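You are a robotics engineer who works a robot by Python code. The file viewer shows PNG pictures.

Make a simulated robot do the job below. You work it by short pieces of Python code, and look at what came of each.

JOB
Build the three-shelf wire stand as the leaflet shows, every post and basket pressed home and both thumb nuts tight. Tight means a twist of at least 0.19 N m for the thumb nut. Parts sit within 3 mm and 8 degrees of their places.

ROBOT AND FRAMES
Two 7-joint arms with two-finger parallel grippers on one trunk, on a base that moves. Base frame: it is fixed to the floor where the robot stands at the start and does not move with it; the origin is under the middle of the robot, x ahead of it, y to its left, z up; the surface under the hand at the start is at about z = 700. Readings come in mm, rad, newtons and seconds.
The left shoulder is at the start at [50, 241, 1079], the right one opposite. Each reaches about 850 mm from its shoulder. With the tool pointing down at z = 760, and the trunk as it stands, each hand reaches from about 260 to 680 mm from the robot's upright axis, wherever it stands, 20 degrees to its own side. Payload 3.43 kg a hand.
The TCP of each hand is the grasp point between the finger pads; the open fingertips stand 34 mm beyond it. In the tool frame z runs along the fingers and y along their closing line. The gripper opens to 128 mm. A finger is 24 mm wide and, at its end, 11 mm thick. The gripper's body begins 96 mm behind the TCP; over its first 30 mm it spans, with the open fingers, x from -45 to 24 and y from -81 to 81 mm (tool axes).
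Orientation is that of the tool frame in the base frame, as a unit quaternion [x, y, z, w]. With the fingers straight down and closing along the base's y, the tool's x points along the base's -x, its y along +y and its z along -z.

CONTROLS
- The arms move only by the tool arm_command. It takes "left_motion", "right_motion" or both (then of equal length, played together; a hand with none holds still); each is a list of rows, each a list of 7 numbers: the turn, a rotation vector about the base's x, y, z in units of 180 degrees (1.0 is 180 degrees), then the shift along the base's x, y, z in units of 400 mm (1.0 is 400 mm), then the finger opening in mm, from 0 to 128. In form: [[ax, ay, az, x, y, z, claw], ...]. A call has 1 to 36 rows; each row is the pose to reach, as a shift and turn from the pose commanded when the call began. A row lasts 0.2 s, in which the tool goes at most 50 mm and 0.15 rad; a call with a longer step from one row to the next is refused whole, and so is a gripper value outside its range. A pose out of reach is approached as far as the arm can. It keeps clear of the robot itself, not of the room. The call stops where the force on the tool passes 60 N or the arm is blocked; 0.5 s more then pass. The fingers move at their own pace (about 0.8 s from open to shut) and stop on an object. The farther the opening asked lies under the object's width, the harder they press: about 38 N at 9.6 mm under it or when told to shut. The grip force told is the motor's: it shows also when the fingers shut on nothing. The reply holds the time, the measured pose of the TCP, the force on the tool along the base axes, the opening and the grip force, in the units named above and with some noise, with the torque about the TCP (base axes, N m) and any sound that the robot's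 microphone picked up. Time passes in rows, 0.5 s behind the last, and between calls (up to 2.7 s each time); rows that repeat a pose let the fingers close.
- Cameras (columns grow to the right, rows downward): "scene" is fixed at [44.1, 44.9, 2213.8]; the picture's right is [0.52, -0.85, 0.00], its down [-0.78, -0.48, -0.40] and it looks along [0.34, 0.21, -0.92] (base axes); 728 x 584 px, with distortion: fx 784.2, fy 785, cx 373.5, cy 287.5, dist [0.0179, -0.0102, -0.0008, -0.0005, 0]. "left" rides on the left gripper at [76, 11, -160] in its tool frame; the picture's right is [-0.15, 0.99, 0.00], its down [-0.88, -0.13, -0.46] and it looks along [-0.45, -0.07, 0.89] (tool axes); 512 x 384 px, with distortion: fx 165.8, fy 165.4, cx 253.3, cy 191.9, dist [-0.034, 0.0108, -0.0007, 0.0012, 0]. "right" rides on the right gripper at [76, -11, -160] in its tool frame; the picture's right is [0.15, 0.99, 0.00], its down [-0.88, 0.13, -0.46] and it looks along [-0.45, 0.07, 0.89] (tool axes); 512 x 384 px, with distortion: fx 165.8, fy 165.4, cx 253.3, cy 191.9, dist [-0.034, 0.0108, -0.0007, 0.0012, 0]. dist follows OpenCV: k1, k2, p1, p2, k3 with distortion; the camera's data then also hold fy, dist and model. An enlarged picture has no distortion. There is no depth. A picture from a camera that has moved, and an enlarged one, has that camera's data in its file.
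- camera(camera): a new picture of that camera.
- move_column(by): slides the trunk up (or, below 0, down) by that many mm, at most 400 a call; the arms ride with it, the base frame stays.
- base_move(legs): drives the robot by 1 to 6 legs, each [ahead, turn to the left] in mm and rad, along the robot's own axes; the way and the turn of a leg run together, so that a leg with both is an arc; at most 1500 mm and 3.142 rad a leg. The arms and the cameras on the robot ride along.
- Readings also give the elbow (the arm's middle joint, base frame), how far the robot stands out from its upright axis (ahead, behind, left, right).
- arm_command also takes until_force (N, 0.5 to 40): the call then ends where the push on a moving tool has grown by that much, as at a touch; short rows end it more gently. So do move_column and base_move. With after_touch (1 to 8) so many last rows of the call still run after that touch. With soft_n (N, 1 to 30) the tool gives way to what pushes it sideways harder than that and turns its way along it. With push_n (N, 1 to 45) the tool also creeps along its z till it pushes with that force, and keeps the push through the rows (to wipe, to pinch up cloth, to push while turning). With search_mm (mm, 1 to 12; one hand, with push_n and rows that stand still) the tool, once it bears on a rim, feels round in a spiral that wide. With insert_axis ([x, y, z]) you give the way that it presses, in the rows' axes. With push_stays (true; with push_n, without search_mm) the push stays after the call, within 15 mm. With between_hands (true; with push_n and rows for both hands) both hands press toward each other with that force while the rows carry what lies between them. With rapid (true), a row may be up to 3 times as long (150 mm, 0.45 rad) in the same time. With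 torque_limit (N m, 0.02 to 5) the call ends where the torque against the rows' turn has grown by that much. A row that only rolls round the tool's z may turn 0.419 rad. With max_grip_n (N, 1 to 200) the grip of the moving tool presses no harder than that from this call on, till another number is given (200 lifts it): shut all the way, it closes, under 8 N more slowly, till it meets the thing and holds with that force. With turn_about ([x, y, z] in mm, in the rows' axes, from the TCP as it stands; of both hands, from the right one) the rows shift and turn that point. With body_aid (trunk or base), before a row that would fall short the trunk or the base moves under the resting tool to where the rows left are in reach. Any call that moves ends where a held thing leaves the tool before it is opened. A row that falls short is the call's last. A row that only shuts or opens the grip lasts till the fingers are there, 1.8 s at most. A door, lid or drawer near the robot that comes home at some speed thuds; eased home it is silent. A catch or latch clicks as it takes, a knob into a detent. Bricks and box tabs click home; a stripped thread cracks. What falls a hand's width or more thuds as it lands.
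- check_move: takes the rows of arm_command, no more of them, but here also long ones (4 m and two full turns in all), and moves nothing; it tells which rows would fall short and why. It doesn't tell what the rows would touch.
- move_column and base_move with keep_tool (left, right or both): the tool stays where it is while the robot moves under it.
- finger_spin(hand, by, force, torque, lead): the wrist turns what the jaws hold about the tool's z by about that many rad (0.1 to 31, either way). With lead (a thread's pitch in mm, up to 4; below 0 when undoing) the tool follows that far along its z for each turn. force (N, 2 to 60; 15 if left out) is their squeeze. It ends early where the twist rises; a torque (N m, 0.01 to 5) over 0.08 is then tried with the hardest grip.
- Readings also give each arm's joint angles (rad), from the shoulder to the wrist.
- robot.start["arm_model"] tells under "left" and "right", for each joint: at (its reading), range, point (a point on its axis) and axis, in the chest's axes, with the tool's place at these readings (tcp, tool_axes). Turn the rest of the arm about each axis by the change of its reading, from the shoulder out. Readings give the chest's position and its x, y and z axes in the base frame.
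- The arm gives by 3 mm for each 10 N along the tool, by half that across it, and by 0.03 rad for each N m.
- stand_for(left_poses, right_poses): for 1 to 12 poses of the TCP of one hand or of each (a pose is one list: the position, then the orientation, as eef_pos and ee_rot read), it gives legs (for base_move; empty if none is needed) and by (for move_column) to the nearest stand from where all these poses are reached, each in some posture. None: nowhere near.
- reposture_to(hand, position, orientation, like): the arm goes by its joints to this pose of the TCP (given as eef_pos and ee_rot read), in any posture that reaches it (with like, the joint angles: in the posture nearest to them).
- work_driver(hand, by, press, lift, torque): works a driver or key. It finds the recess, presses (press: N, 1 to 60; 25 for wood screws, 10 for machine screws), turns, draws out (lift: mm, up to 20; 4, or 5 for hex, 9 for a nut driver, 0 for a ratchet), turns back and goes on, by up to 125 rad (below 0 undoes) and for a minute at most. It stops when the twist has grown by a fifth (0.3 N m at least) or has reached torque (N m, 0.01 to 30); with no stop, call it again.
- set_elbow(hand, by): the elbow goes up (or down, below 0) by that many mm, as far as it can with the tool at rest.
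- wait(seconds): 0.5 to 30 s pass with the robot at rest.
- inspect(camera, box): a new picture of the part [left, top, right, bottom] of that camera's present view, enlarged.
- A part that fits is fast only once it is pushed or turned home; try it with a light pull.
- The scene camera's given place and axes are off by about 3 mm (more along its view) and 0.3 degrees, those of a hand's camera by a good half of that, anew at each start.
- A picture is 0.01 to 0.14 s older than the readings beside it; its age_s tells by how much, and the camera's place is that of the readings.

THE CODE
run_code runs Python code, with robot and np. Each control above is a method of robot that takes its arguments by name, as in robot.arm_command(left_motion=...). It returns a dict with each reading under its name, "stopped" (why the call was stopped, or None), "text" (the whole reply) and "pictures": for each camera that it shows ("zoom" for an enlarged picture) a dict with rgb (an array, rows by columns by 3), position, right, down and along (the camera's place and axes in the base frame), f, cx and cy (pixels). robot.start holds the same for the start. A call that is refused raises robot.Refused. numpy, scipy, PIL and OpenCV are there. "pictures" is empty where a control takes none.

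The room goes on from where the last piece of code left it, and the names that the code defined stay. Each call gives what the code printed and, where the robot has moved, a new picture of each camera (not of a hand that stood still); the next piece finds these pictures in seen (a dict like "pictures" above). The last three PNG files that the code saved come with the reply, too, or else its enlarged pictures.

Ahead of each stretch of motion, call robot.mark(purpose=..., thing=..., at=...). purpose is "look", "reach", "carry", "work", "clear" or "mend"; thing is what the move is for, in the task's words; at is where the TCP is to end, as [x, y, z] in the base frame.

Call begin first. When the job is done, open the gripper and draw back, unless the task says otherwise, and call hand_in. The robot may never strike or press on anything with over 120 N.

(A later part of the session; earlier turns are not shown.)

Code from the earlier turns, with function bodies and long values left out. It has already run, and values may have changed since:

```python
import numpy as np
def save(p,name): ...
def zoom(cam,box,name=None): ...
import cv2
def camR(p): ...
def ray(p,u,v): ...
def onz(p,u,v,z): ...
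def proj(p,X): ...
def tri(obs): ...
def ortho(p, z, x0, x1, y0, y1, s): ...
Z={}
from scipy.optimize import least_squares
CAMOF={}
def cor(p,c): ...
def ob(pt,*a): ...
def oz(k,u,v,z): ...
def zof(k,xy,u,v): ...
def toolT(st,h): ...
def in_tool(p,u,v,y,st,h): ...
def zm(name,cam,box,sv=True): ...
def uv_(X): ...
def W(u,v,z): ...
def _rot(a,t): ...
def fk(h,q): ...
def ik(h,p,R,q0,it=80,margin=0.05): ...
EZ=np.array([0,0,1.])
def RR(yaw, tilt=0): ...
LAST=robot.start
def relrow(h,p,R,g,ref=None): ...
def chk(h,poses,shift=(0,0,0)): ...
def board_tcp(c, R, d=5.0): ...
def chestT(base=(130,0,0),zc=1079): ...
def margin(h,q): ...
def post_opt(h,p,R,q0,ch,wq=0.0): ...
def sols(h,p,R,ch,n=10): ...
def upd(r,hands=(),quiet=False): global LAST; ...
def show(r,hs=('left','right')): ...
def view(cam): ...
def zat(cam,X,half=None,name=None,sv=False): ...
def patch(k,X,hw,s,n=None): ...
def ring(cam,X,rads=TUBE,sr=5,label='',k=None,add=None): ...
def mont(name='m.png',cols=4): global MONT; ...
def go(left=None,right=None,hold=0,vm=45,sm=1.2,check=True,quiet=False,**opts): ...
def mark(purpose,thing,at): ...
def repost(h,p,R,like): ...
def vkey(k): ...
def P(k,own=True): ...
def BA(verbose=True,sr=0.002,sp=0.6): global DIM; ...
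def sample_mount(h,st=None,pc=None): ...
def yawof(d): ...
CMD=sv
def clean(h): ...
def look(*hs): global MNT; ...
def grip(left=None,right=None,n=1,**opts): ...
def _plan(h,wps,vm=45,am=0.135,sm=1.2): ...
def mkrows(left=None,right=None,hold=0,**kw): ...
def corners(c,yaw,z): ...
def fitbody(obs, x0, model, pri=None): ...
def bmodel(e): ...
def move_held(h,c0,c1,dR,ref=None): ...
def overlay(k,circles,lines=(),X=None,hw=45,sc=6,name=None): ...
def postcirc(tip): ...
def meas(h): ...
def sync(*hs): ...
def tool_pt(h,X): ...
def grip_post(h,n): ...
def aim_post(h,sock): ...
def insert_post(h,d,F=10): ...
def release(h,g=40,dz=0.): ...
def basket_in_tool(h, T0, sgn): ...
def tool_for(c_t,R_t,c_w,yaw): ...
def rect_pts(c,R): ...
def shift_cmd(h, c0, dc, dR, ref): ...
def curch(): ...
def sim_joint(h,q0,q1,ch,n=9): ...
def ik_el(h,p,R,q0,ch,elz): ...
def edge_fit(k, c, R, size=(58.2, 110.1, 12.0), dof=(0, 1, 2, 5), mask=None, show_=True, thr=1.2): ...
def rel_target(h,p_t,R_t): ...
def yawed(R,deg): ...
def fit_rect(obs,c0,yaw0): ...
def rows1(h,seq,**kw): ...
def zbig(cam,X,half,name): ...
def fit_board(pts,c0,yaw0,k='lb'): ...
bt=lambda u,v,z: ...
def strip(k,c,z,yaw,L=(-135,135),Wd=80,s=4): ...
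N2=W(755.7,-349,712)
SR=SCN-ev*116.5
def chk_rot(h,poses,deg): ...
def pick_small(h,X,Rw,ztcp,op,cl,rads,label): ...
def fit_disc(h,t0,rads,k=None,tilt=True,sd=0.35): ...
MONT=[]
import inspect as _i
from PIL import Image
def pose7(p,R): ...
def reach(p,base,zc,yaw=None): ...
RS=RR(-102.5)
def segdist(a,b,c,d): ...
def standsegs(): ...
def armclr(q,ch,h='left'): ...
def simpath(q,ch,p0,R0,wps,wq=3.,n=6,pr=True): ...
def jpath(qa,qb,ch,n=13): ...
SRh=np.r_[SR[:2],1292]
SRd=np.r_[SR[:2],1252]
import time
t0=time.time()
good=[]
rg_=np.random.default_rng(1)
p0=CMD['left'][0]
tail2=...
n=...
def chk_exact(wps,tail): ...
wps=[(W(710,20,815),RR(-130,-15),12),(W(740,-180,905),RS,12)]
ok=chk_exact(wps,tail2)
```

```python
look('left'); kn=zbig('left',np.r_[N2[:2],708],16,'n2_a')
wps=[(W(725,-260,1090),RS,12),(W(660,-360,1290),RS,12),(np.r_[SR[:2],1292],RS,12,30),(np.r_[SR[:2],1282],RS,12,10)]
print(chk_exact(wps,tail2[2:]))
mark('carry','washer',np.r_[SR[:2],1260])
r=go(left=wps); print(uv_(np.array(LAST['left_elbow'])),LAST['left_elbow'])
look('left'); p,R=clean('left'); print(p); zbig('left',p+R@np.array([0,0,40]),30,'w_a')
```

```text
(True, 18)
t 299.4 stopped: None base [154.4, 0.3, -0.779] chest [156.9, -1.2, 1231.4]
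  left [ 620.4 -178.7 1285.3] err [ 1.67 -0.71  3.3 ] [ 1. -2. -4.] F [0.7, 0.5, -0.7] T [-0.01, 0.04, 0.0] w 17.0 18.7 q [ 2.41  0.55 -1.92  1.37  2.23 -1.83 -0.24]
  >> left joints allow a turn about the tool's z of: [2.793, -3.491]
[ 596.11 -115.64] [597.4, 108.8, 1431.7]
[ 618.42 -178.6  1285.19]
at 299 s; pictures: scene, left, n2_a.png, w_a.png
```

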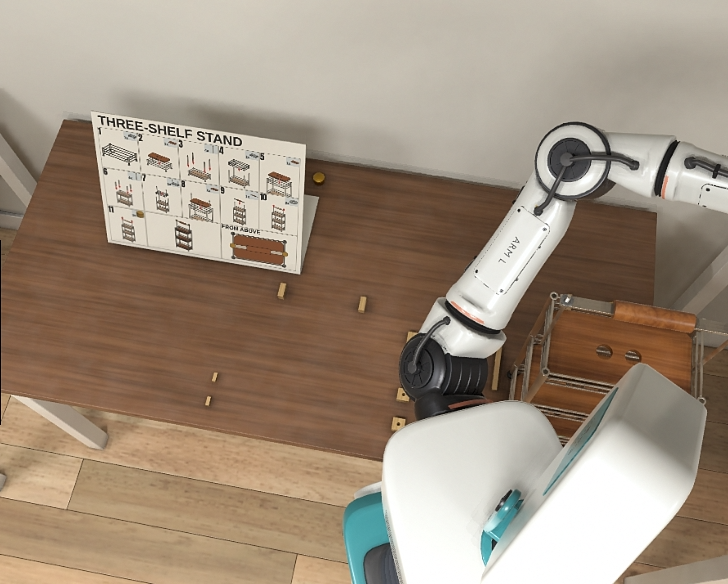

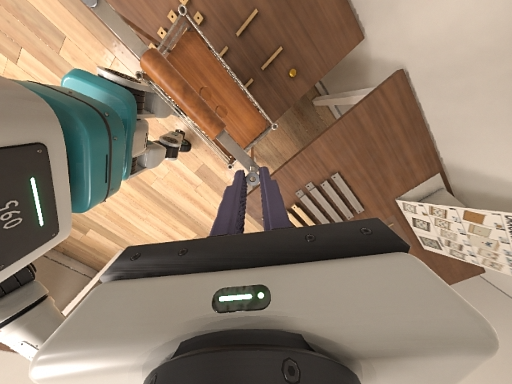

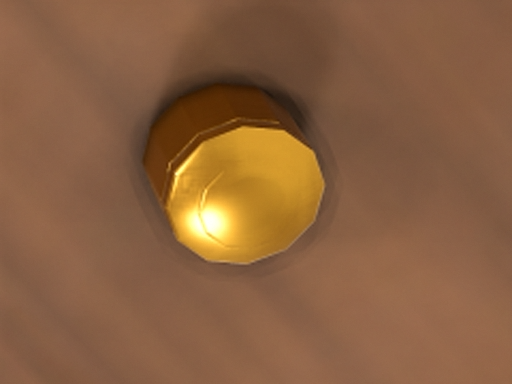

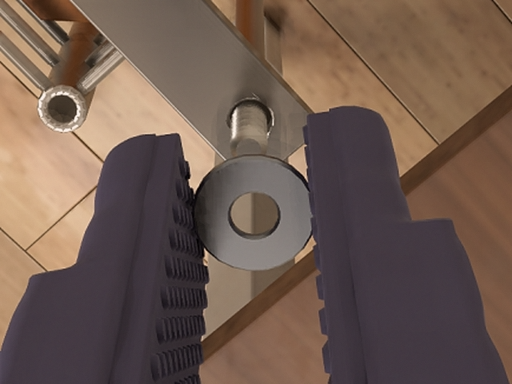

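```python
MONT.clear()
p,R=clean('left')
ow=ring('left',p+R@np.array([0.5,0,29.3]),[(3.65,0),(8.95,0)],sr=3,label='washer'); tw=tool_pt('left',ow[0]); print('washer',tw)
k=zat('left',p+R@np.array([0,0,48]),half=14,name='st',sv=False); pc=P(k,False)
im=cv2.resize(pc['rgb'].astype(np.uint8),None,fx=2,fy=2,interpolation=cv2.INTER_CUBIC)
th=np.linspace(0,2*np.pi,24,endpoint=False)
def circ(im,pc,X,r,col,s=2):
    for a,b_ in proj(pc,X+r*np.c_[np.cos(th),np.sin(th),0*th]): cv2.circle(im,(int(round((a+.5)*s-.5)),int(round((b_+.5)*s-.5))),2,col,-1)
ax=ow[0]
circ(im,pc,ax,3.65,(0,255,0))
for z,r_,col in ((1236,2.1,(255,0,0)),(1235,3,(255,0,0)),(1221,3,(0,128,255))): circ(im,pc,np.r_[ax[:2],z],r_,col)
Image.fromarray(im).save('st.png'); print(ax,R)
```

```text
washer [ 0.8   0.19 29.3 ]
[ 618.88 -177.87 1255.89] [[ 0.22  0.97  0.  ]
 [ 0.97 -0.22 -0.  ]
 [ 0.    0.   -1.  ]]
at 299 s; pictures: st.png
```

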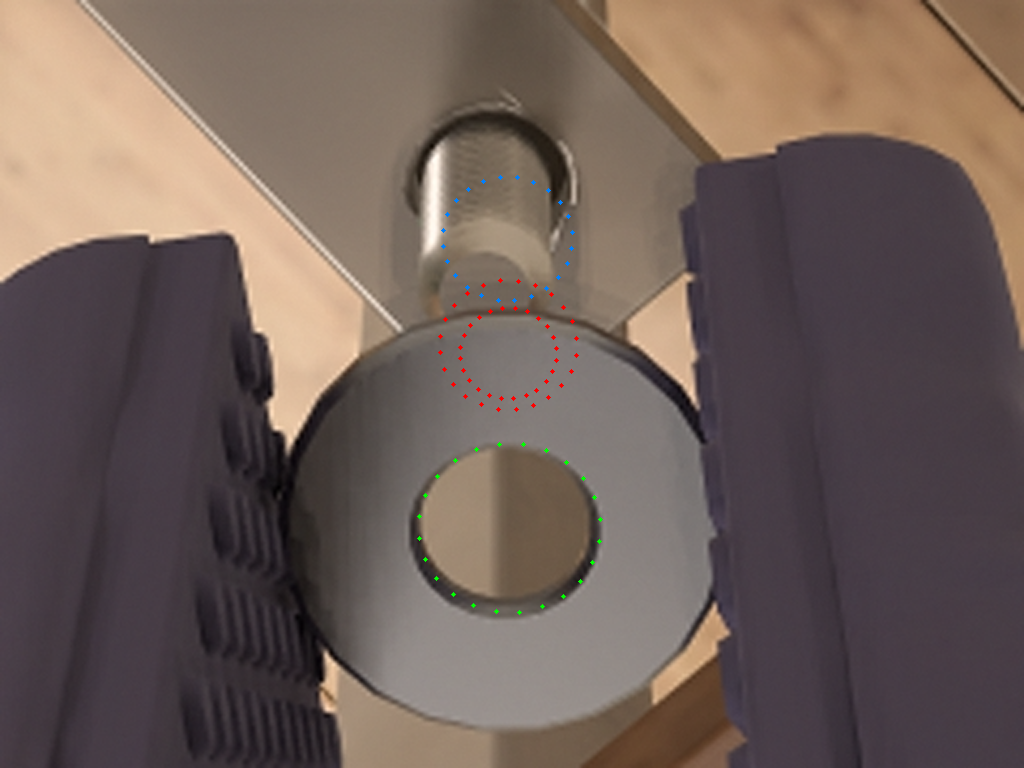

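```python
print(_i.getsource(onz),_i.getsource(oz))
tip=onz(pc,485/2-0.25,297/2-0.25,1236) if len(_i.signature(onz).parameters)==4 else onz(pc,(485/2-0.25,297/2-0.25),1236)
tip=np.array(tip).reshape(-1); print(tip,tip-ax); SRT=tip.copy()
d=np.r_[(tip-ax)[:2],-14.]
mark('carry','washer',p+d-EZ*12)
r=go(left=[(CMD['left'][0]+np.r_[d[:2],-6],CMD['left'][1],12,4),(CMD['left'][0]+d,CMD['left'][1],12,4)])
def stud_view(tw,name='st',zs=((1236,2.1,(255,0,0)),(1235,3,(255,0,0)),(1221,3,(0,128,255))),half=14):
    look('left'); p,R=clean('left'); ax=p+R@tw
    k=zat('left',p+R@np.array([0,0,tw[2]+6]),half=half,name=name,sv=False); pc=P(k,False)
    im=cv2.resize(pc['rgb'].astype(np.uint8),None,fx=2,fy=2,interpolation=cv2.INTER_CUBIC)
    circ(im,pc,ax,3.65,(0,255,0))
    for z,r_,col in zs: circ(im,pc,np.r_[ax[:2],z],r_,col)
    Image.fromarray(im).save(name+'.png'); print('tcp',p,'axis',ax); return pc,ax
pc,ax=stud_view(tw)
```

```text
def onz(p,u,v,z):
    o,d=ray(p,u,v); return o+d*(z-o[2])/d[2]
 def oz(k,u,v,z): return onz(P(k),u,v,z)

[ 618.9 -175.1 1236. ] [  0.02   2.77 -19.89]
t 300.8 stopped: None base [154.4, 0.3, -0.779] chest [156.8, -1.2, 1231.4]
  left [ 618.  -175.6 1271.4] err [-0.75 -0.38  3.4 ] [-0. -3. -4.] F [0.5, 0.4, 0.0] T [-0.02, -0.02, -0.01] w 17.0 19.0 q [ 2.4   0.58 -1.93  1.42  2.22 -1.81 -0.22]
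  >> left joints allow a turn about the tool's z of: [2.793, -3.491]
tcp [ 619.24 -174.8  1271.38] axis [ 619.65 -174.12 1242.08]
at 301 s; pictures: scene, left, st.png
```

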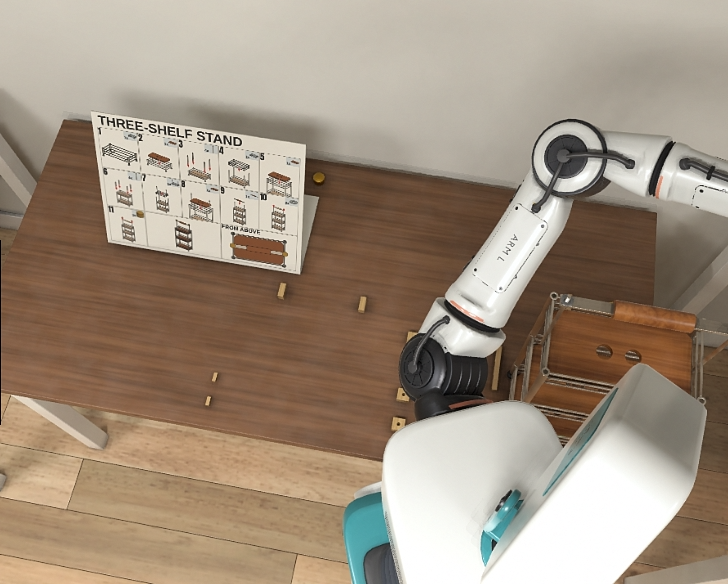

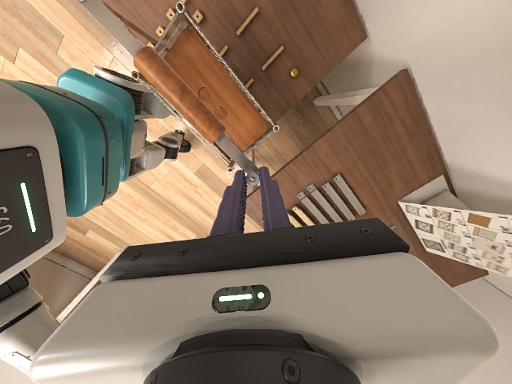

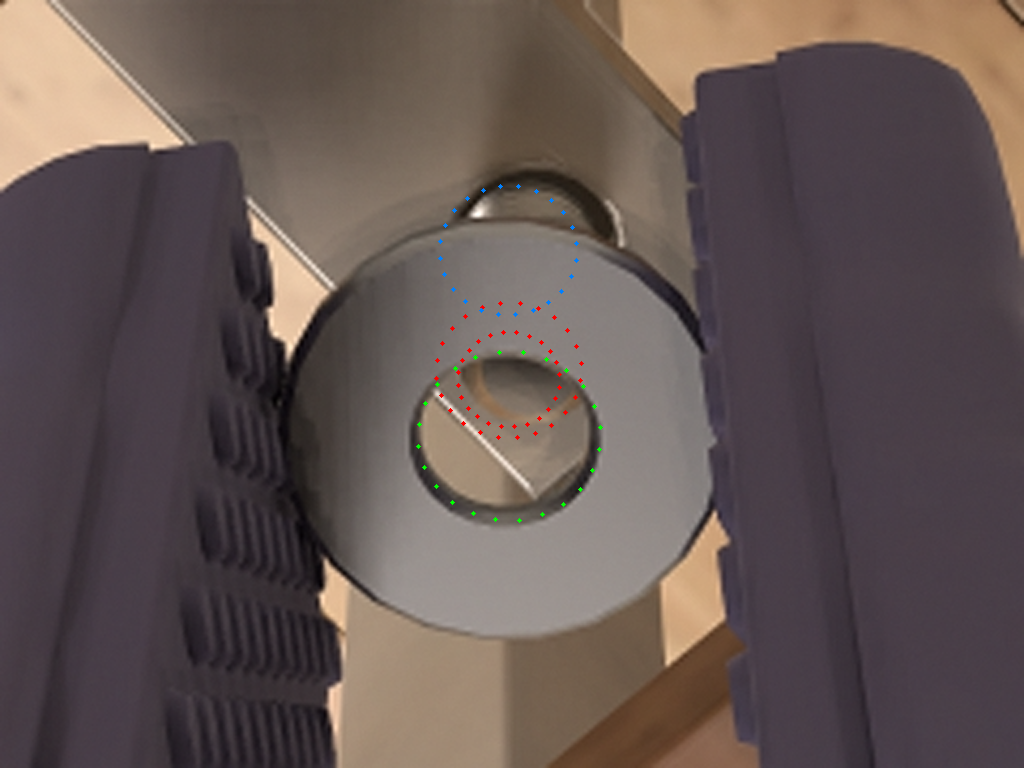

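```python
R=CMD['left'][1]; d=R@np.array([0.3,0.9,0]); c0=CMD['left'][0].copy()
mark('carry','washer',c0+d-EZ*9)
r=go(left=[(c0+d-EZ*2,R,12,1.5),(c0+d-EZ*11.5,R,12,2.5)],until_force=5)
pc,ax=stud_view(tw)
```

```text
t 302.6 stopped: stopped in row 6 (left hand): the force on the tool changed by as much as was asked; the commanded pose now lies on the row's line, as far along as the tool got base [154.4, 0.3, -0.779] chest [156.7, -1.0, 1231.4]
  left [ 620.  -174.8 1267.6] err [0. 0. 0.] [0. 0. 0.] F [-0.6, 0.7, -0.6] T [-0.02, -0.01, 0.0] w 17.0 19.0 q [ 2.39  0.59 -1.92  1.44  2.21 -1.8  -0.21]
  >> left joints allow a turn about the tool's z of: [2.793, -3.491]
  >> stopped in row 6 (left hand): the force on the tool changed by as much as was asked; the commanded pose now lies on the row's line, as far along as the tool got
tcp [ 620.18 -174.36 1266.6 ] axis [ 620.59 -173.65 1237.3 ]
at 303 s; pictures: scene, left, st.png
```

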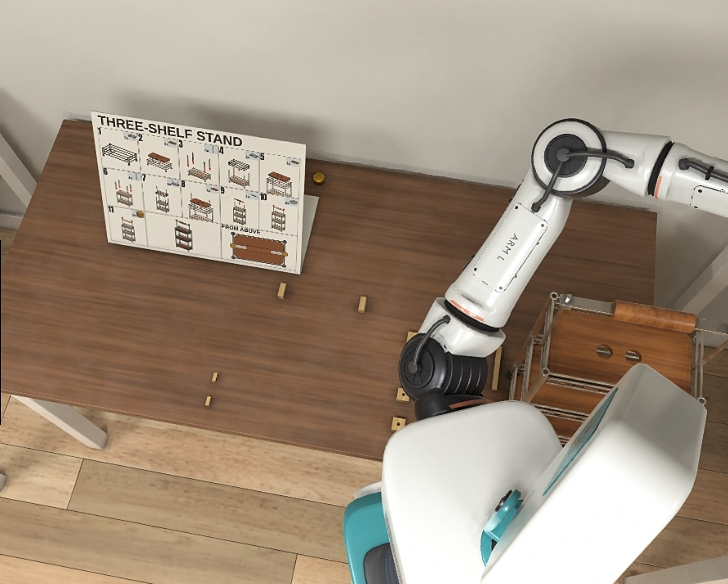

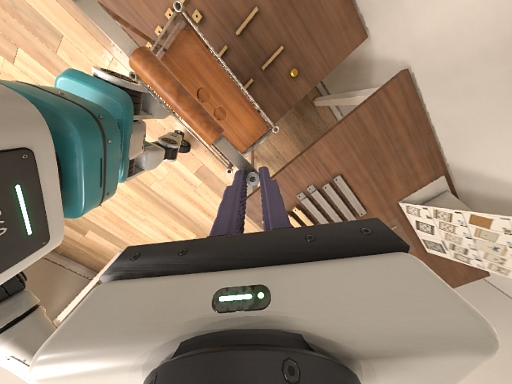

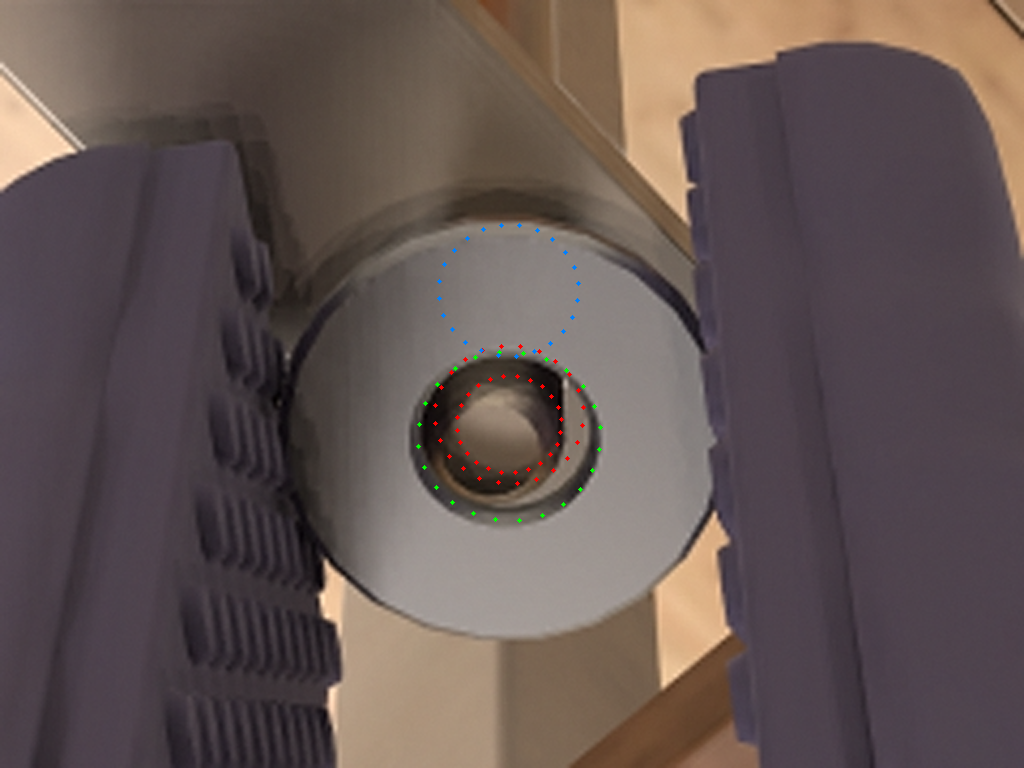

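```python
sync('left'); R=CMD['left'][1]; d=R@np.array([-0.2,-0.4,0]); c0=CMD['left'][0].copy()
mark('carry','washer',c0+d-EZ*6.5)
r=go(left=[(c0+d-EZ*2,R,12,1.5),(c0+d-EZ*6.5,R,12,2)],until_force=7)
pc,ax=stud_view(tw)
```

```text
t 303.9 stopped: None base [154.4, 0.3, -0.779] chest [156.7, -1.6, 1231.4]
  left [ 620.9 -176.6 1260.4] err [ 1.25 -1.91 -0.2 ] [-3.  1.  1.] F [0.6, -2.6, 0.5] T [-0.05, -0.01, 0.02] w 17.0 19.3 q [ 2.38  0.6  -1.92  1.46  2.2  -1.78 -0.2 ]
  >> left joints allow a turn about the tool's z of: [2.793, -3.491]
tcp [ 619.11 -176.47 1261.6 ] axis [ 619.52 -175.88 1232.3 ]
at 304 s; pictures: scene, left, st.png
```

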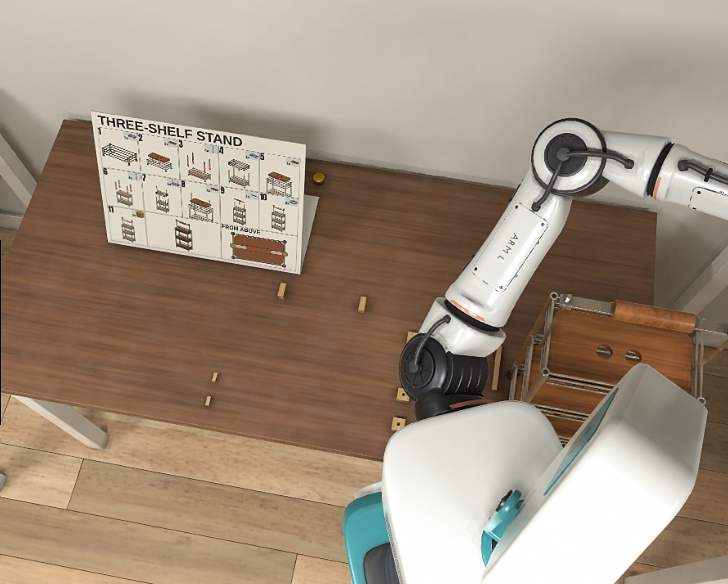

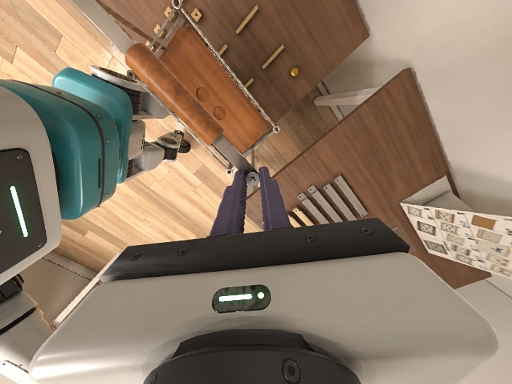

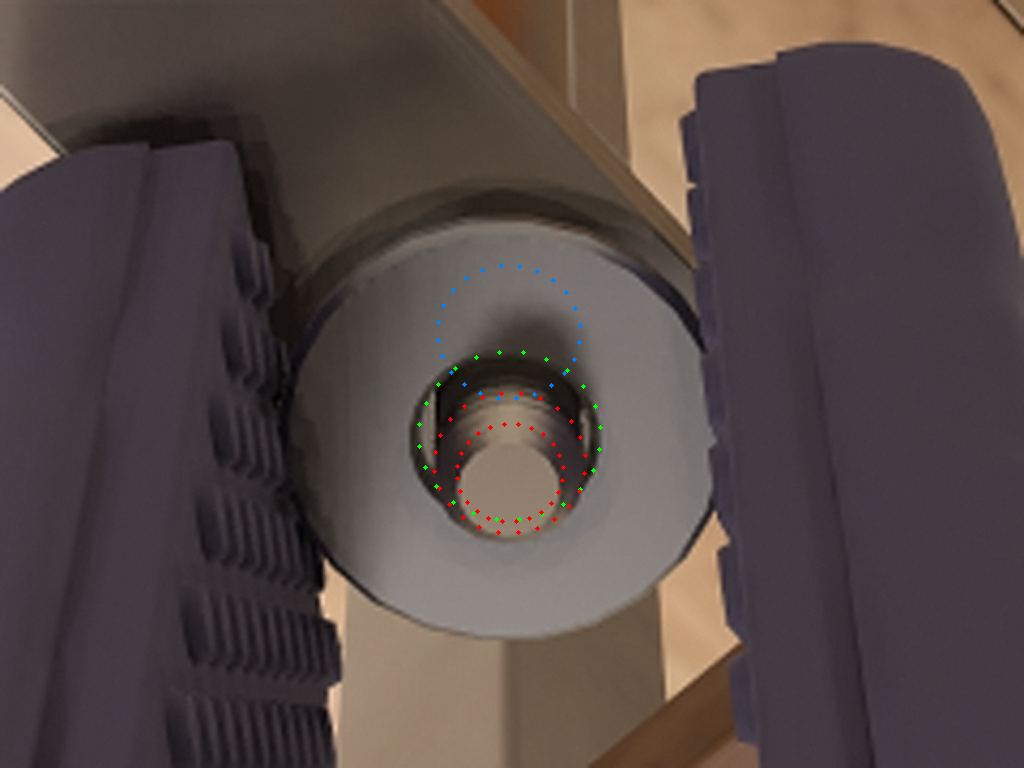

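```python
mark('clear','washer',CMD['left'][0])
release('left',44)
pc,ax=stud_view(tw,half=18); print(LAST['text'][:400]); print([l for l in LAST['text'].split('\n') if 'heard' in l])
```

```text
tcp [ 618.45 -176.45 1262.1 ] axis [ 618.74 -175.62 1232.8 ]
time: 305.3
left_eef_pos: [620.4, -176.0, 1261.6]
left_ee_rot: [0.781, 0.624, 0.0, -0.002]
left_wrist_force: [-0.7, 0.2, 0.5]
left_mean force: [0.04, -0.61, 0.25]
left_torque: [0.03, 0.0, 0.01]
left_gripper_width: 44.2
left_gripper_force: 0.1
left_joint angles: [2.379, 0.593, -1.92, 1.445, 2.204, -1.794, -0.208]
left_elbow: [609.9, 111.7, 1419.3]
right_eef_pos: [379.7, -549.0, 1100.5]
right_ee_rot
[]
at 305 s; pictures: scene, left, st.png
```

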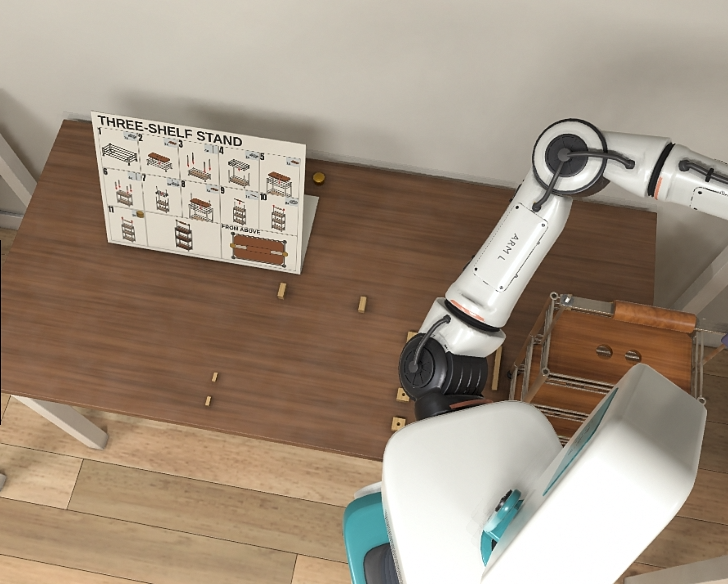

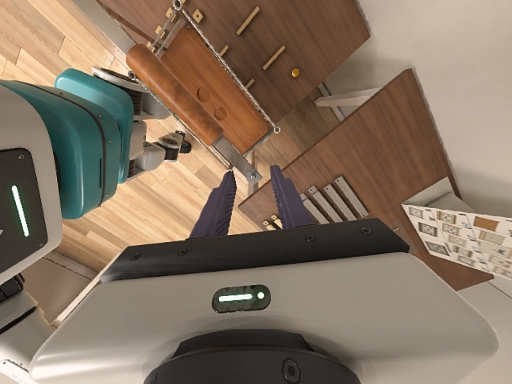

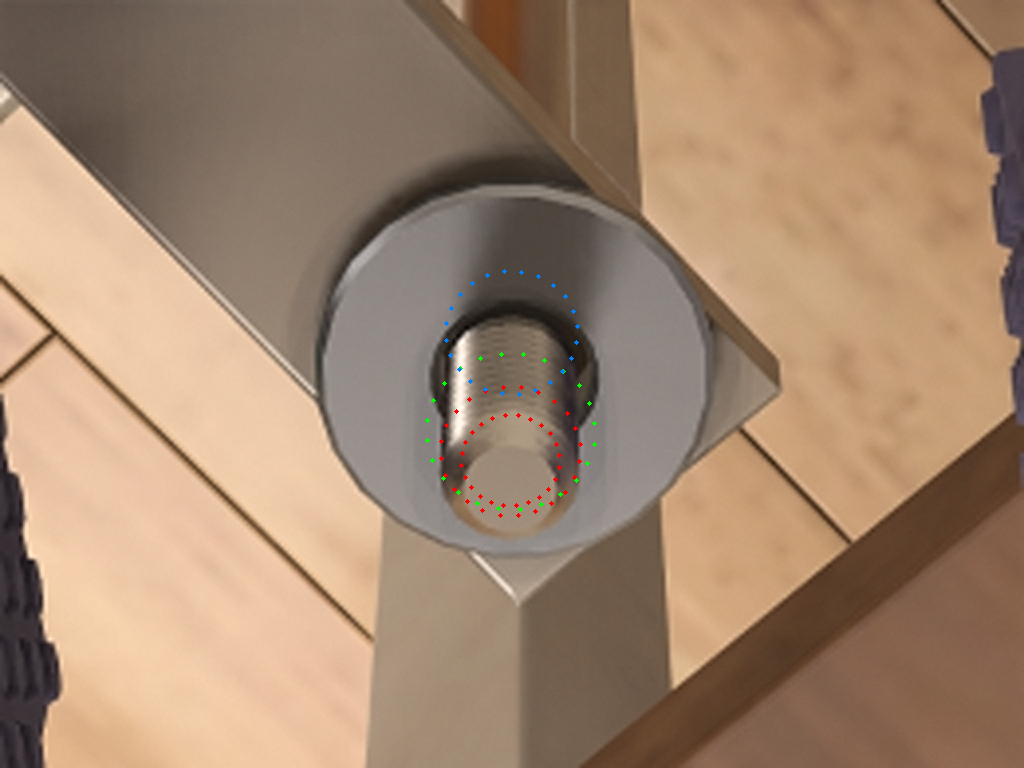

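```python
f2=lambda u,v,z: onz(pc,u/2-0.25,v/2-0.25,z)
SRT=f2(511,490,1237.5); SRW=f2(515,368,1223.5); SRC=[f2(521,602,1222),f2(779,388,1222)]
print(SRT,SRW,SRC,np.linalg.norm(SRC[0]-SRC[1])); Z['st_ref']=Z['st']; CAMOF['st_ref']='left'
V=np.array([oz('n2_a',u,v,712.5) for u,v in ((326,185),(316,151),(286,128),(244,125),(206,138),(175,235),(204,260),(246,264),(287,249),(315,221))])
s_=least_squares(lambda x:np.linalg.norm(V[:,:2]-x[:2],axis=1)-x[2],[*V[:,:2].mean(0),12]); print(s_.x,s_.fun.round(2))
an=np.degrees(np.arctan2(V[:,1]-s_.x[1],V[:,0]-s_.x[0])); print(an.round(1)); a0=np.degrees(np.angle(np.exp(1j*np.radians(an*12)).mean()))/12; print('vertex angle',a0)
N2c=np.r_[s_.x[:2],712.5]
# closing direction (tool y) of RR(yaw) is at yaw+90; flats' normals at a0+15+30k
yn=a0+15-90; yn=yn+30*round((-102.5-yn)/30); print(yn)
RN=RR(yn)
wps=[(CMD['left'][0]+EZ*26,RS,44,13),(W(670,-375,1285),RS,44),(W(752,-350,1090),RN,44),(np.r_[N2c[:2],840],RN,44),(np.r_[N2c[:2],768],RN,44,22)]
print(chk_exact(wps,[(np.r_[N2c[:2],736],RN),(W(752,-350,1090),RN),(W(670,-375,1285),RS),(SRh,RS),(SRd,RS)]))
_=simpath(LAST['left_joint angles'],curch(),CMD['left'][0],RS,[w[:2] for w in wps]+[(np.r_[N2c[:2],736],RN)])
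```

```text
[ 618.51 -176.32 1237.5 ] [ 618.64 -176.36 1223.5 ] [array([ 614.43, -187.92, 1222.  ]), array([ 629.3 , -182.19, 1222.  ])] 15.937935560691962
[828.57 -48.41  12.62] [-0.07  0.03  0.12 -0.08  0.02 -0.14  0.16  0.02 -0.02 -0.05]
[ -13.2   16.8   47.1   77.5  105.4 -166.3 -134.4 -103.1  -72.2  -43.2]
vertex angle -13.535318754461903
-88.5353187544619
(True, 21)
   [ 513. -389.] 1275 [ 2.53  0.51 -2.15  1.39  2.36 -1.72 -0.32] e 0.0 el [ 579. -101.] 1453 [152, 232]
   [ 513. -389.] 1288 [ 2.56  0.49 -2.18  1.35  2.39 -1.74 -0.35] e 0.0 el [ 571. -101.] 1460 [155, 237]
   [ 592. -382.] 1286 [ 2.53  0.57 -2.24  1.23  2.3  -1.79 -0.53] e 0.0 el [593. -92.] 1444 [151, 232]
   [ 670. -375.] 1285 [ 2.46  0.61 -2.27  1.03  2.22 -1.85 -0.76] e 0.0 el [606. -96.] 1428 [144, 221]
   [ 711. -362.] 1188 [ 2.32  0.82 -2.21  1.23  2.04 -1.7  -0.61] e 0.0 el [651. -72.] 1376 [138, 210]
   [ 752. -350.] 1090 [ 2.12  0.96 -2.14  1.27  1.89 -1.56 -0.54] e 0.0 el [676. -59.] 1322 [134, 200]
   [ 753. -348.] 965 [ 1.85  1.   -2.1   1.32  1.79 -1.32 -0.51] e 0.0 el [687. -63.] 1271 [127, 189]
   [ 754. -346.] 840 [ 1.54  0.92 -2.08  1.19  1.77 -1.07 -0.55] e 0.0 el [682. -90.] 1216 [112, 148]
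   [ 754. -346.] 804 [ 1.44  0.88 -2.05  1.11  1.77 -1.02 -0.57] e 0.0 el [ 677. -100.] 1195 [106, 133]
   [ 754. -346.] 768 [ 1.34  0.83 -2.03  1.01  1.79 -0.96 -0.62] e 0.0 el [ 670. -112.] 1172 [98, 116]
   [ 754. -346.] 752 [ 1.3   0.8  -2.02  0.96  1.81 -0.94 -0.64] e 0.0 el [ 665. -117.] 1161 [94, 108]
   [ 754. -346.] 736 [ 1.25  0.77 -2.01  0.9   1.82 -0.92 -0.67] e 0.0 el [ 659. -123.] 1150 [89, 99]
at 305 s; pictures: scene
```

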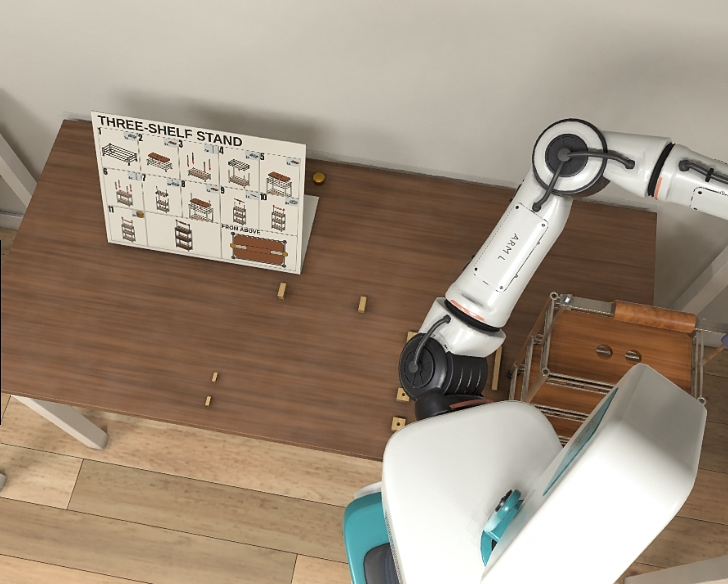

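```python
mark('reach','thumb nut',np.r_[N2c[:2],737])
wps=[(CMD['left'][0]+EZ*26,RS,44,13),(W(670,-375,1285),RS,44),(W(752,-350,1090),RN,44),(np.r_[N2c[:2],850],RN,44)]
r=go(left=wps); el=np.array(LAST['left_elbow']); print(uv_(el),el[2],armclr(np.array(LAST['left_joint angles']),curch()))
_=simpath(LAST['left_joint angles'],curch(),CMD['left'][0],RN,[(np.r_[N2c[:2],737],RN)])
look('left'); zbig('left',np.r_[N2c[:2],708],18,'n2_b')
```

```text
t 309.2 stopped: None base [154.4, 0.3, -0.779] chest [156.7, -1.2, 1231.7]
  left [827.6 -49.4 850.1] err [-0.97 -0.99  0.1 ] [ 3. -3. -0.] F [1.2, -0.4, -0.5] T [0.02, -0.02, 0.0] w 44.2 0.1 q [ 1.59  0.94 -2.12  1.24  1.77 -1.07 -0.52]
  >> left joints allow a turn about the tool's z of: [2.443, -3.491]
[686.96 -83.87] 1225.2 [115, 153]
   [ 754. -346.] 794 [ 1.42  0.86 -2.07  1.08  1.79 -0.99 -0.59] e 0.0 el [ 675. -105.] 1190 [103, 129]
   [ 754. -346.] 737 [ 1.26  0.76 -2.03  0.9   1.84 -0.91 -0.67] e 0.0 el [ 659. -124.] 1152 [89, 99]
at 309 s; pictures: scene, left, n2_b.png
```

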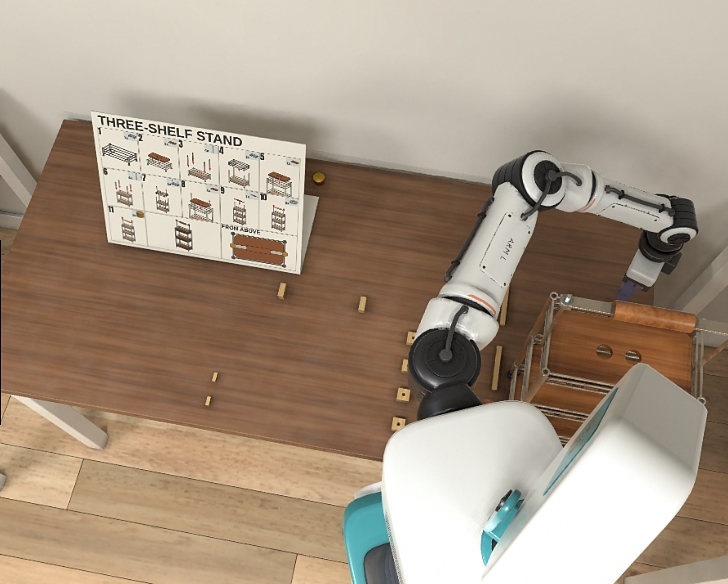

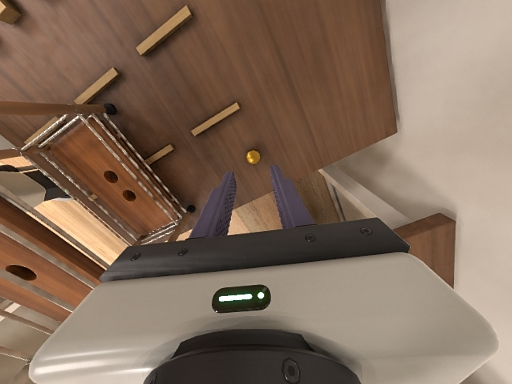

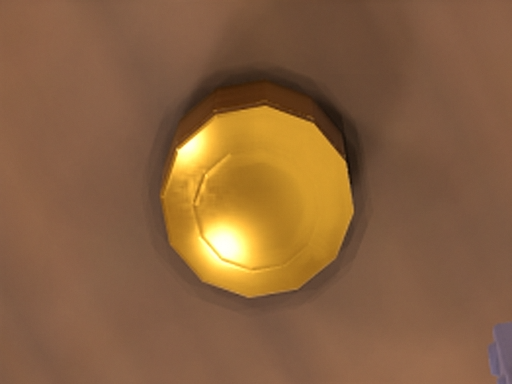

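```python
def nutfit(k,X,z=None,R0=12.6,show_=True,name='nf'):
    # fit the 12-gon of the nut's top rim on a level plane through X
    pc=P(k,False); f=cv2.GaussianBlur(np.sqrt(pc['rgb'].astype(np.float32)),(0,0),1.0)
    gx=cv2.Sobel(f,cv2.CV_32F,1,0); gy=cv2.Sobel(f,cv2.CV_32F,0,1); z=X[2] if z is None else z
    def pts(x):
        a=x[2]+np.arange(13)*np.pi/6; V=np.c_[x[0]+x[3]*np.cos(a),x[1]+x[3]*np.sin(a),np.full(13,z)]; q=proj(pc,V)
        s=np.array([.15,.3,.5,.7,.85]); E=q[:-1,None]+(q[1:]-q[:-1])[:,None]*s[None,:,None]; n=(q[1:]-q[:-1])[:,::-1]*[1,-1]; n/=np.linalg.norm(n,axis=1)[:,None]
        return E.reshape(-1,2).astype(np.float32),np.repeat(n,5,0),q
    def score(x):
        E,n,_=pts(x); d=cv2.remap(gx,E[:,:1],E[:,1:],cv2.INTER_LINEAR)[:,0]*n[:,:1]+cv2.remap(gy,E[:,:1],E[:,1:],cv2.INTER_LINEAR)[:,0]*n[:,1:]
        return -np.sqrt(np.linalg.norm(d,axis=1)).sum()
    from scipy.optimize import minimize
    c=sorted(((score([X[0]+a,X[1]+b_,t,R0]),a,b_,t) for a in np.arange(-3,3.1,.5) for b_ in np.arange(-3,3.1,.5) for t in np.radians([0,7.5,15,22.5])))[:6]
    best=min((minimize(score,[X[0]+a,X[1]+b_,t,R0],method='Nelder-Mead',options=dict(initial_simplex=np.array([X[0]+a,X[1]+b_,t,R0])+np.vstack([np.zeros(4),np.diag([.3,.3,.05,.2])]),xatol=.005)) for _,a,b_,t in c),key=lambda s:s.fun)
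    x=best.x; im=cv2.resize(pc['rgb'].astype(np.uint8),None,fx=2,fy=2,interpolation=cv2.INTER_CUBIC)
    for a,b_ in pts(x)[2]: cv2.circle(im,(int(round(a*2+.5)),int(round(b_*2+.5))),3,(0,255,0),-1)
    if show_: Image.fromarray(im).save(name+'.png')
    return np.array([x[0],x[1],z]),np.degrees(x[2])%30,x[3]
c_,a0,rr_=nutfit('n2_b',N2c); print(c_,a0,rr_,tool_pt('left',c_))
yn=a0+15-90; yn=yn+30*round((-88.5-yn)/30); print(yn); RN=RR(yn)
pg,Rg=rel_target('left',np.r_[c_[:2],760],RN)
mark('reach','thumb nut',np.r_[c_[:2],737])
r=go(left=[(pg,Rg,44,25)]); el=np.array(LAST['left_elbow']); print(uv_(el),el[2],armclr(np.array(LAST['left_joint angles']),curch()))
look('left'); k=zat('left',c_,half=22); c2,a0,rr_=nutfit(k,c_); print(c2,a0,rr_,tool_pt('left',c2),yawof(clean('left')[1]))
```

```text
[828.59 -48.14 712.5 ] 18.37733801051969 12.564106756209906 [ -0.89   0.25 137.11]
-86.6226619894803
t 310.6 stopped: None base [154.4, 0.3, -0.779] chest [156.7, -1.3, 1231.8]
  left [828.6 -51.6 759. ] err [-0.89 -2.51 -1.39] [-3. -1. -2.] F [-0.4, 0.0, 0.2] T [0.04, 0.03, 0.02] w 44.2 0.0 q [ 1.35  0.81 -2.09  0.99  1.85 -0.92 -0.6 ]
  >> left joints allow a turn about the tool's z of: [2.443, -3.665]
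[ 670.54 -121.04] 1173.9 [94, 113]
[828.06 -50.13 712.5 ] 17.941197749526843 12.626450663993726 [ 1.04 -0.29 47.3 ] [  93.18    3.18 -143.14]
at 311 s; pictures: scene, left, nf.png
```

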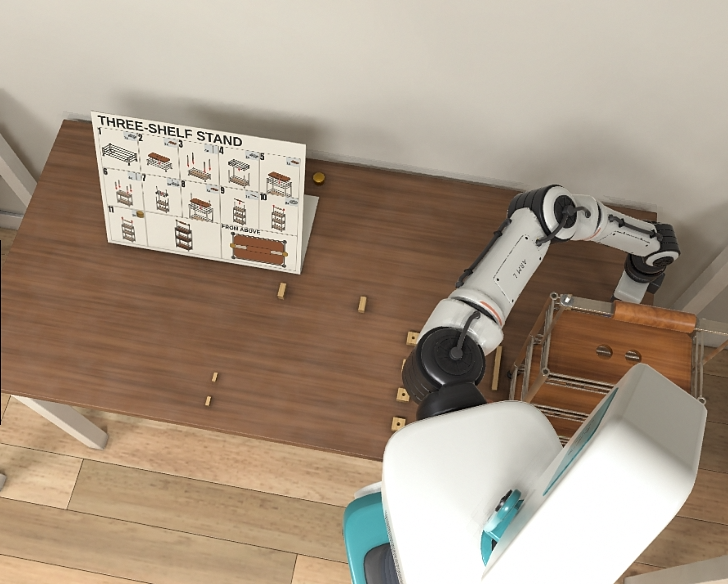

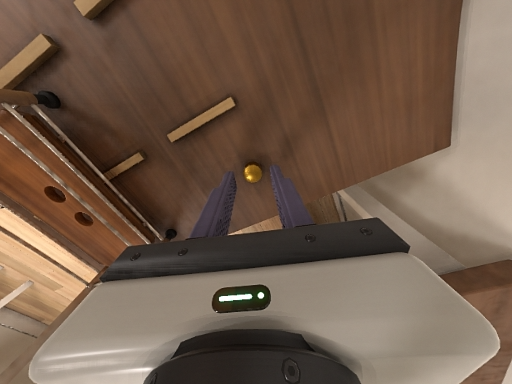

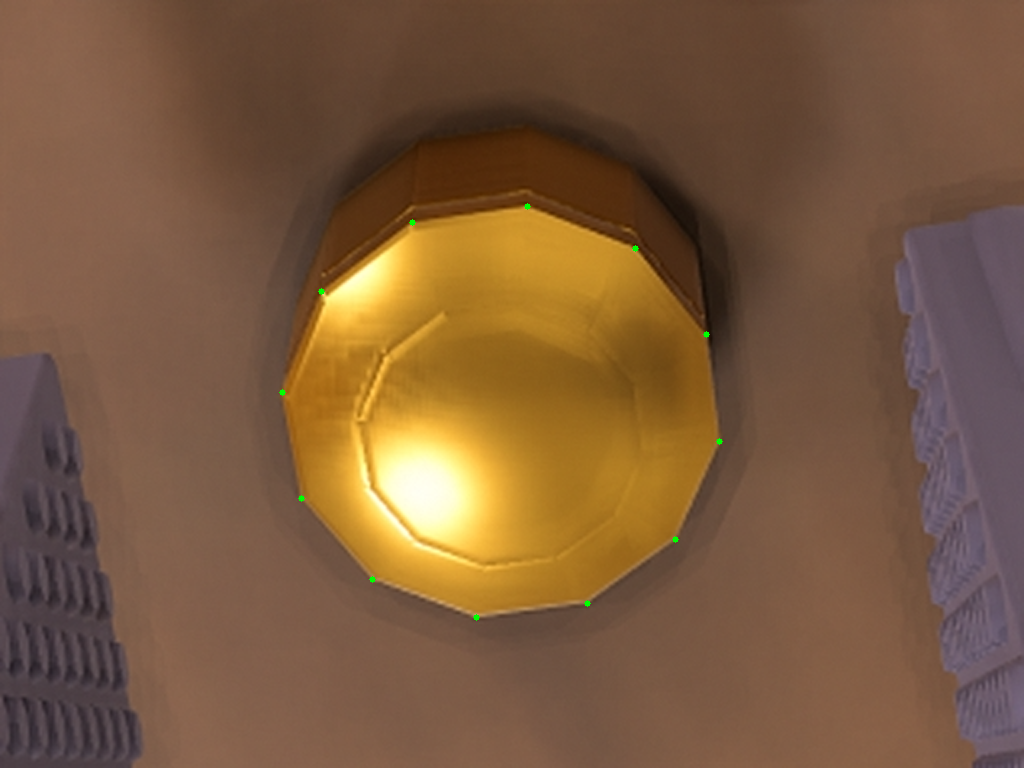

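```python
p,R=clean('left'); d=R@np.array([0.8,-0.3,0]); d[2]=737.-0.5*(p[2]+LAST['left_eef_pos'][2])
r=go(left=[(CMD['left'][0]+d*[1,1,0.55],CMD['left'][1],42,6),(CMD['left'][0]+d,CMD['left'][1],38,4)],until_force=6)
el=np.array(LAST['left_elbow']); print(uv_(el),el[2],armclr(np.array(LAST['left_joint angles']),curch()))
look('left'); k=zat('left',c2,half=22); c3,a0,rr_=nutfit(k,np.r_[c2[:2],712.]); t=tool_pt('left',c3); print(c3,a0,rr_,t,clean('left')[0])
```

```text
t 312.3 stopped: None base [154.4, 0.3, -0.779] chest [156.8, -1.2, 1231.8]
  left [831.2 -49.2 737.7] err [ 2.05 -0.89 -0.29] [ 0. -0.  4.] F [-0.4, 0.3, -0.3] T [0.0, -0.02, 0.01] w 38.1 0.1 q [ 1.28  0.77 -2.07  0.91  1.87 -0.9  -0.64]
  >> left joints allow a turn about the tool's z of: [2.269, -3.665]
[ 661.35 -122.29] 1155.6 [89, 101]
[827.8  -50.67 712.  ] 17.894780906243692 12.653681744749612 [-0.26 -2.07 25.69] [829.97 -50.18 737.68]
at 312 s; pictures: scene, left, nf.png
```

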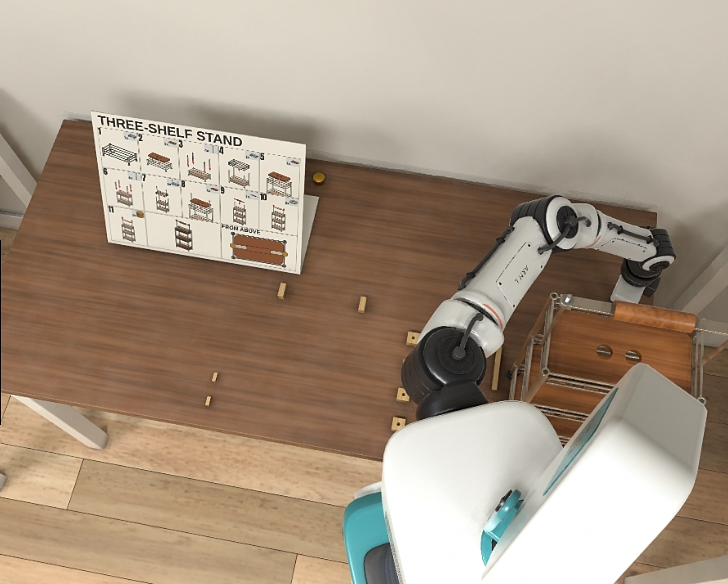

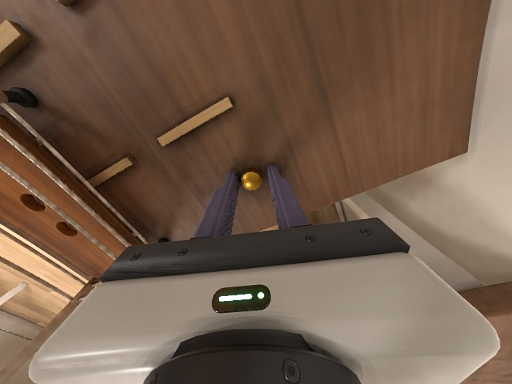

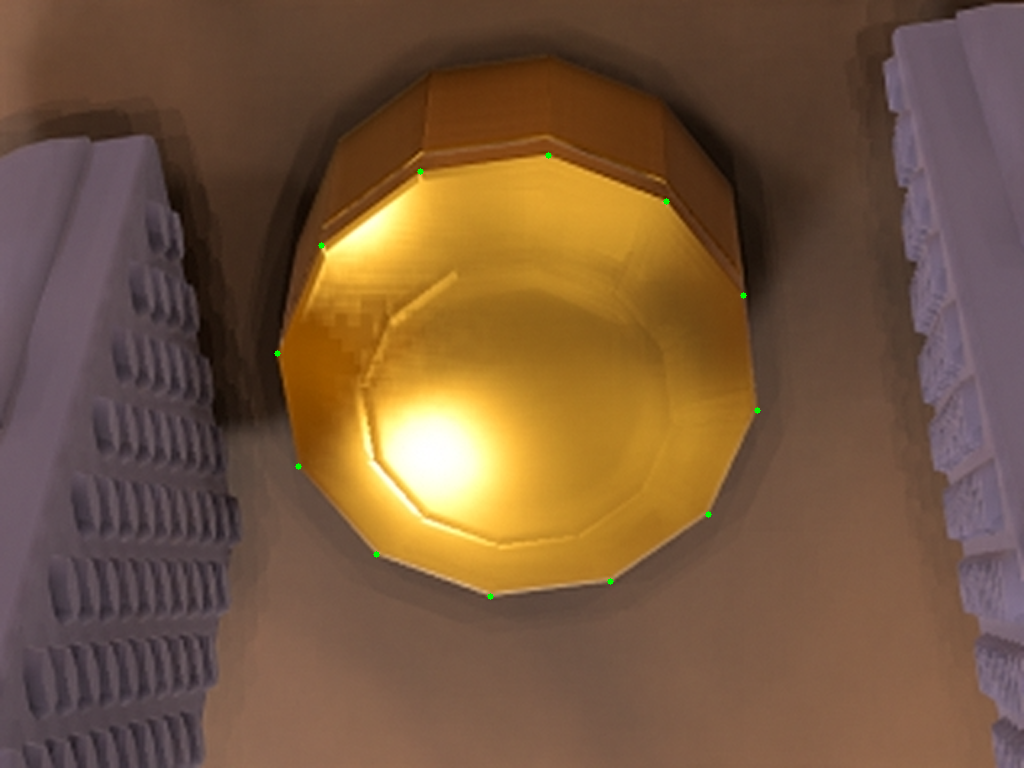

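```python
d=clean('left')[1]@np.array([0,-1.5,0])
r=robot.arm_command(left_motion=[[0,0,0,*[float(x) for x in d/400],17.]]*4); CMD['left'][0]=CMD['left'][0]+d; CMD['left'][2]=17; upd(r,quiet=True); show(r,['left'])
look('left'); p,R=clean('left'); k=zat('left',p+R@np.array([0,0,25.7]),half=22); c3,a0,rr_=nutfit(k,p+R@np.array([0,0,25.7])); TN=tool_pt('left',c3); print(c3,a0,rr_,TN,p)
```

```text
t 313.6 stopped: None base [154.4, 0.3, -0.779] chest [156.8, -1.2, 1231.8]
  left [827.9 -48.9 738.4] err [ 0.25 -0.5   0.4 ] [ 0. -0.  4.] F [-1.0, -0.2, -0.5] T [0.01, -0.02, -0.01] w 23.9 22.7 q [ 1.28  0.77 -2.07  0.92  1.87 -0.9  -0.63]
  >> left joints allow a turn about the tool's z of: [2.269, -3.665]
[827.32 -50.16 712.37] 18.194095928953974 12.67365216009938 [-0.91 -0.18 25.7 ] [827.56 -49.15 738.07]
at 314 s; pictures: scene, left, nf.png
```

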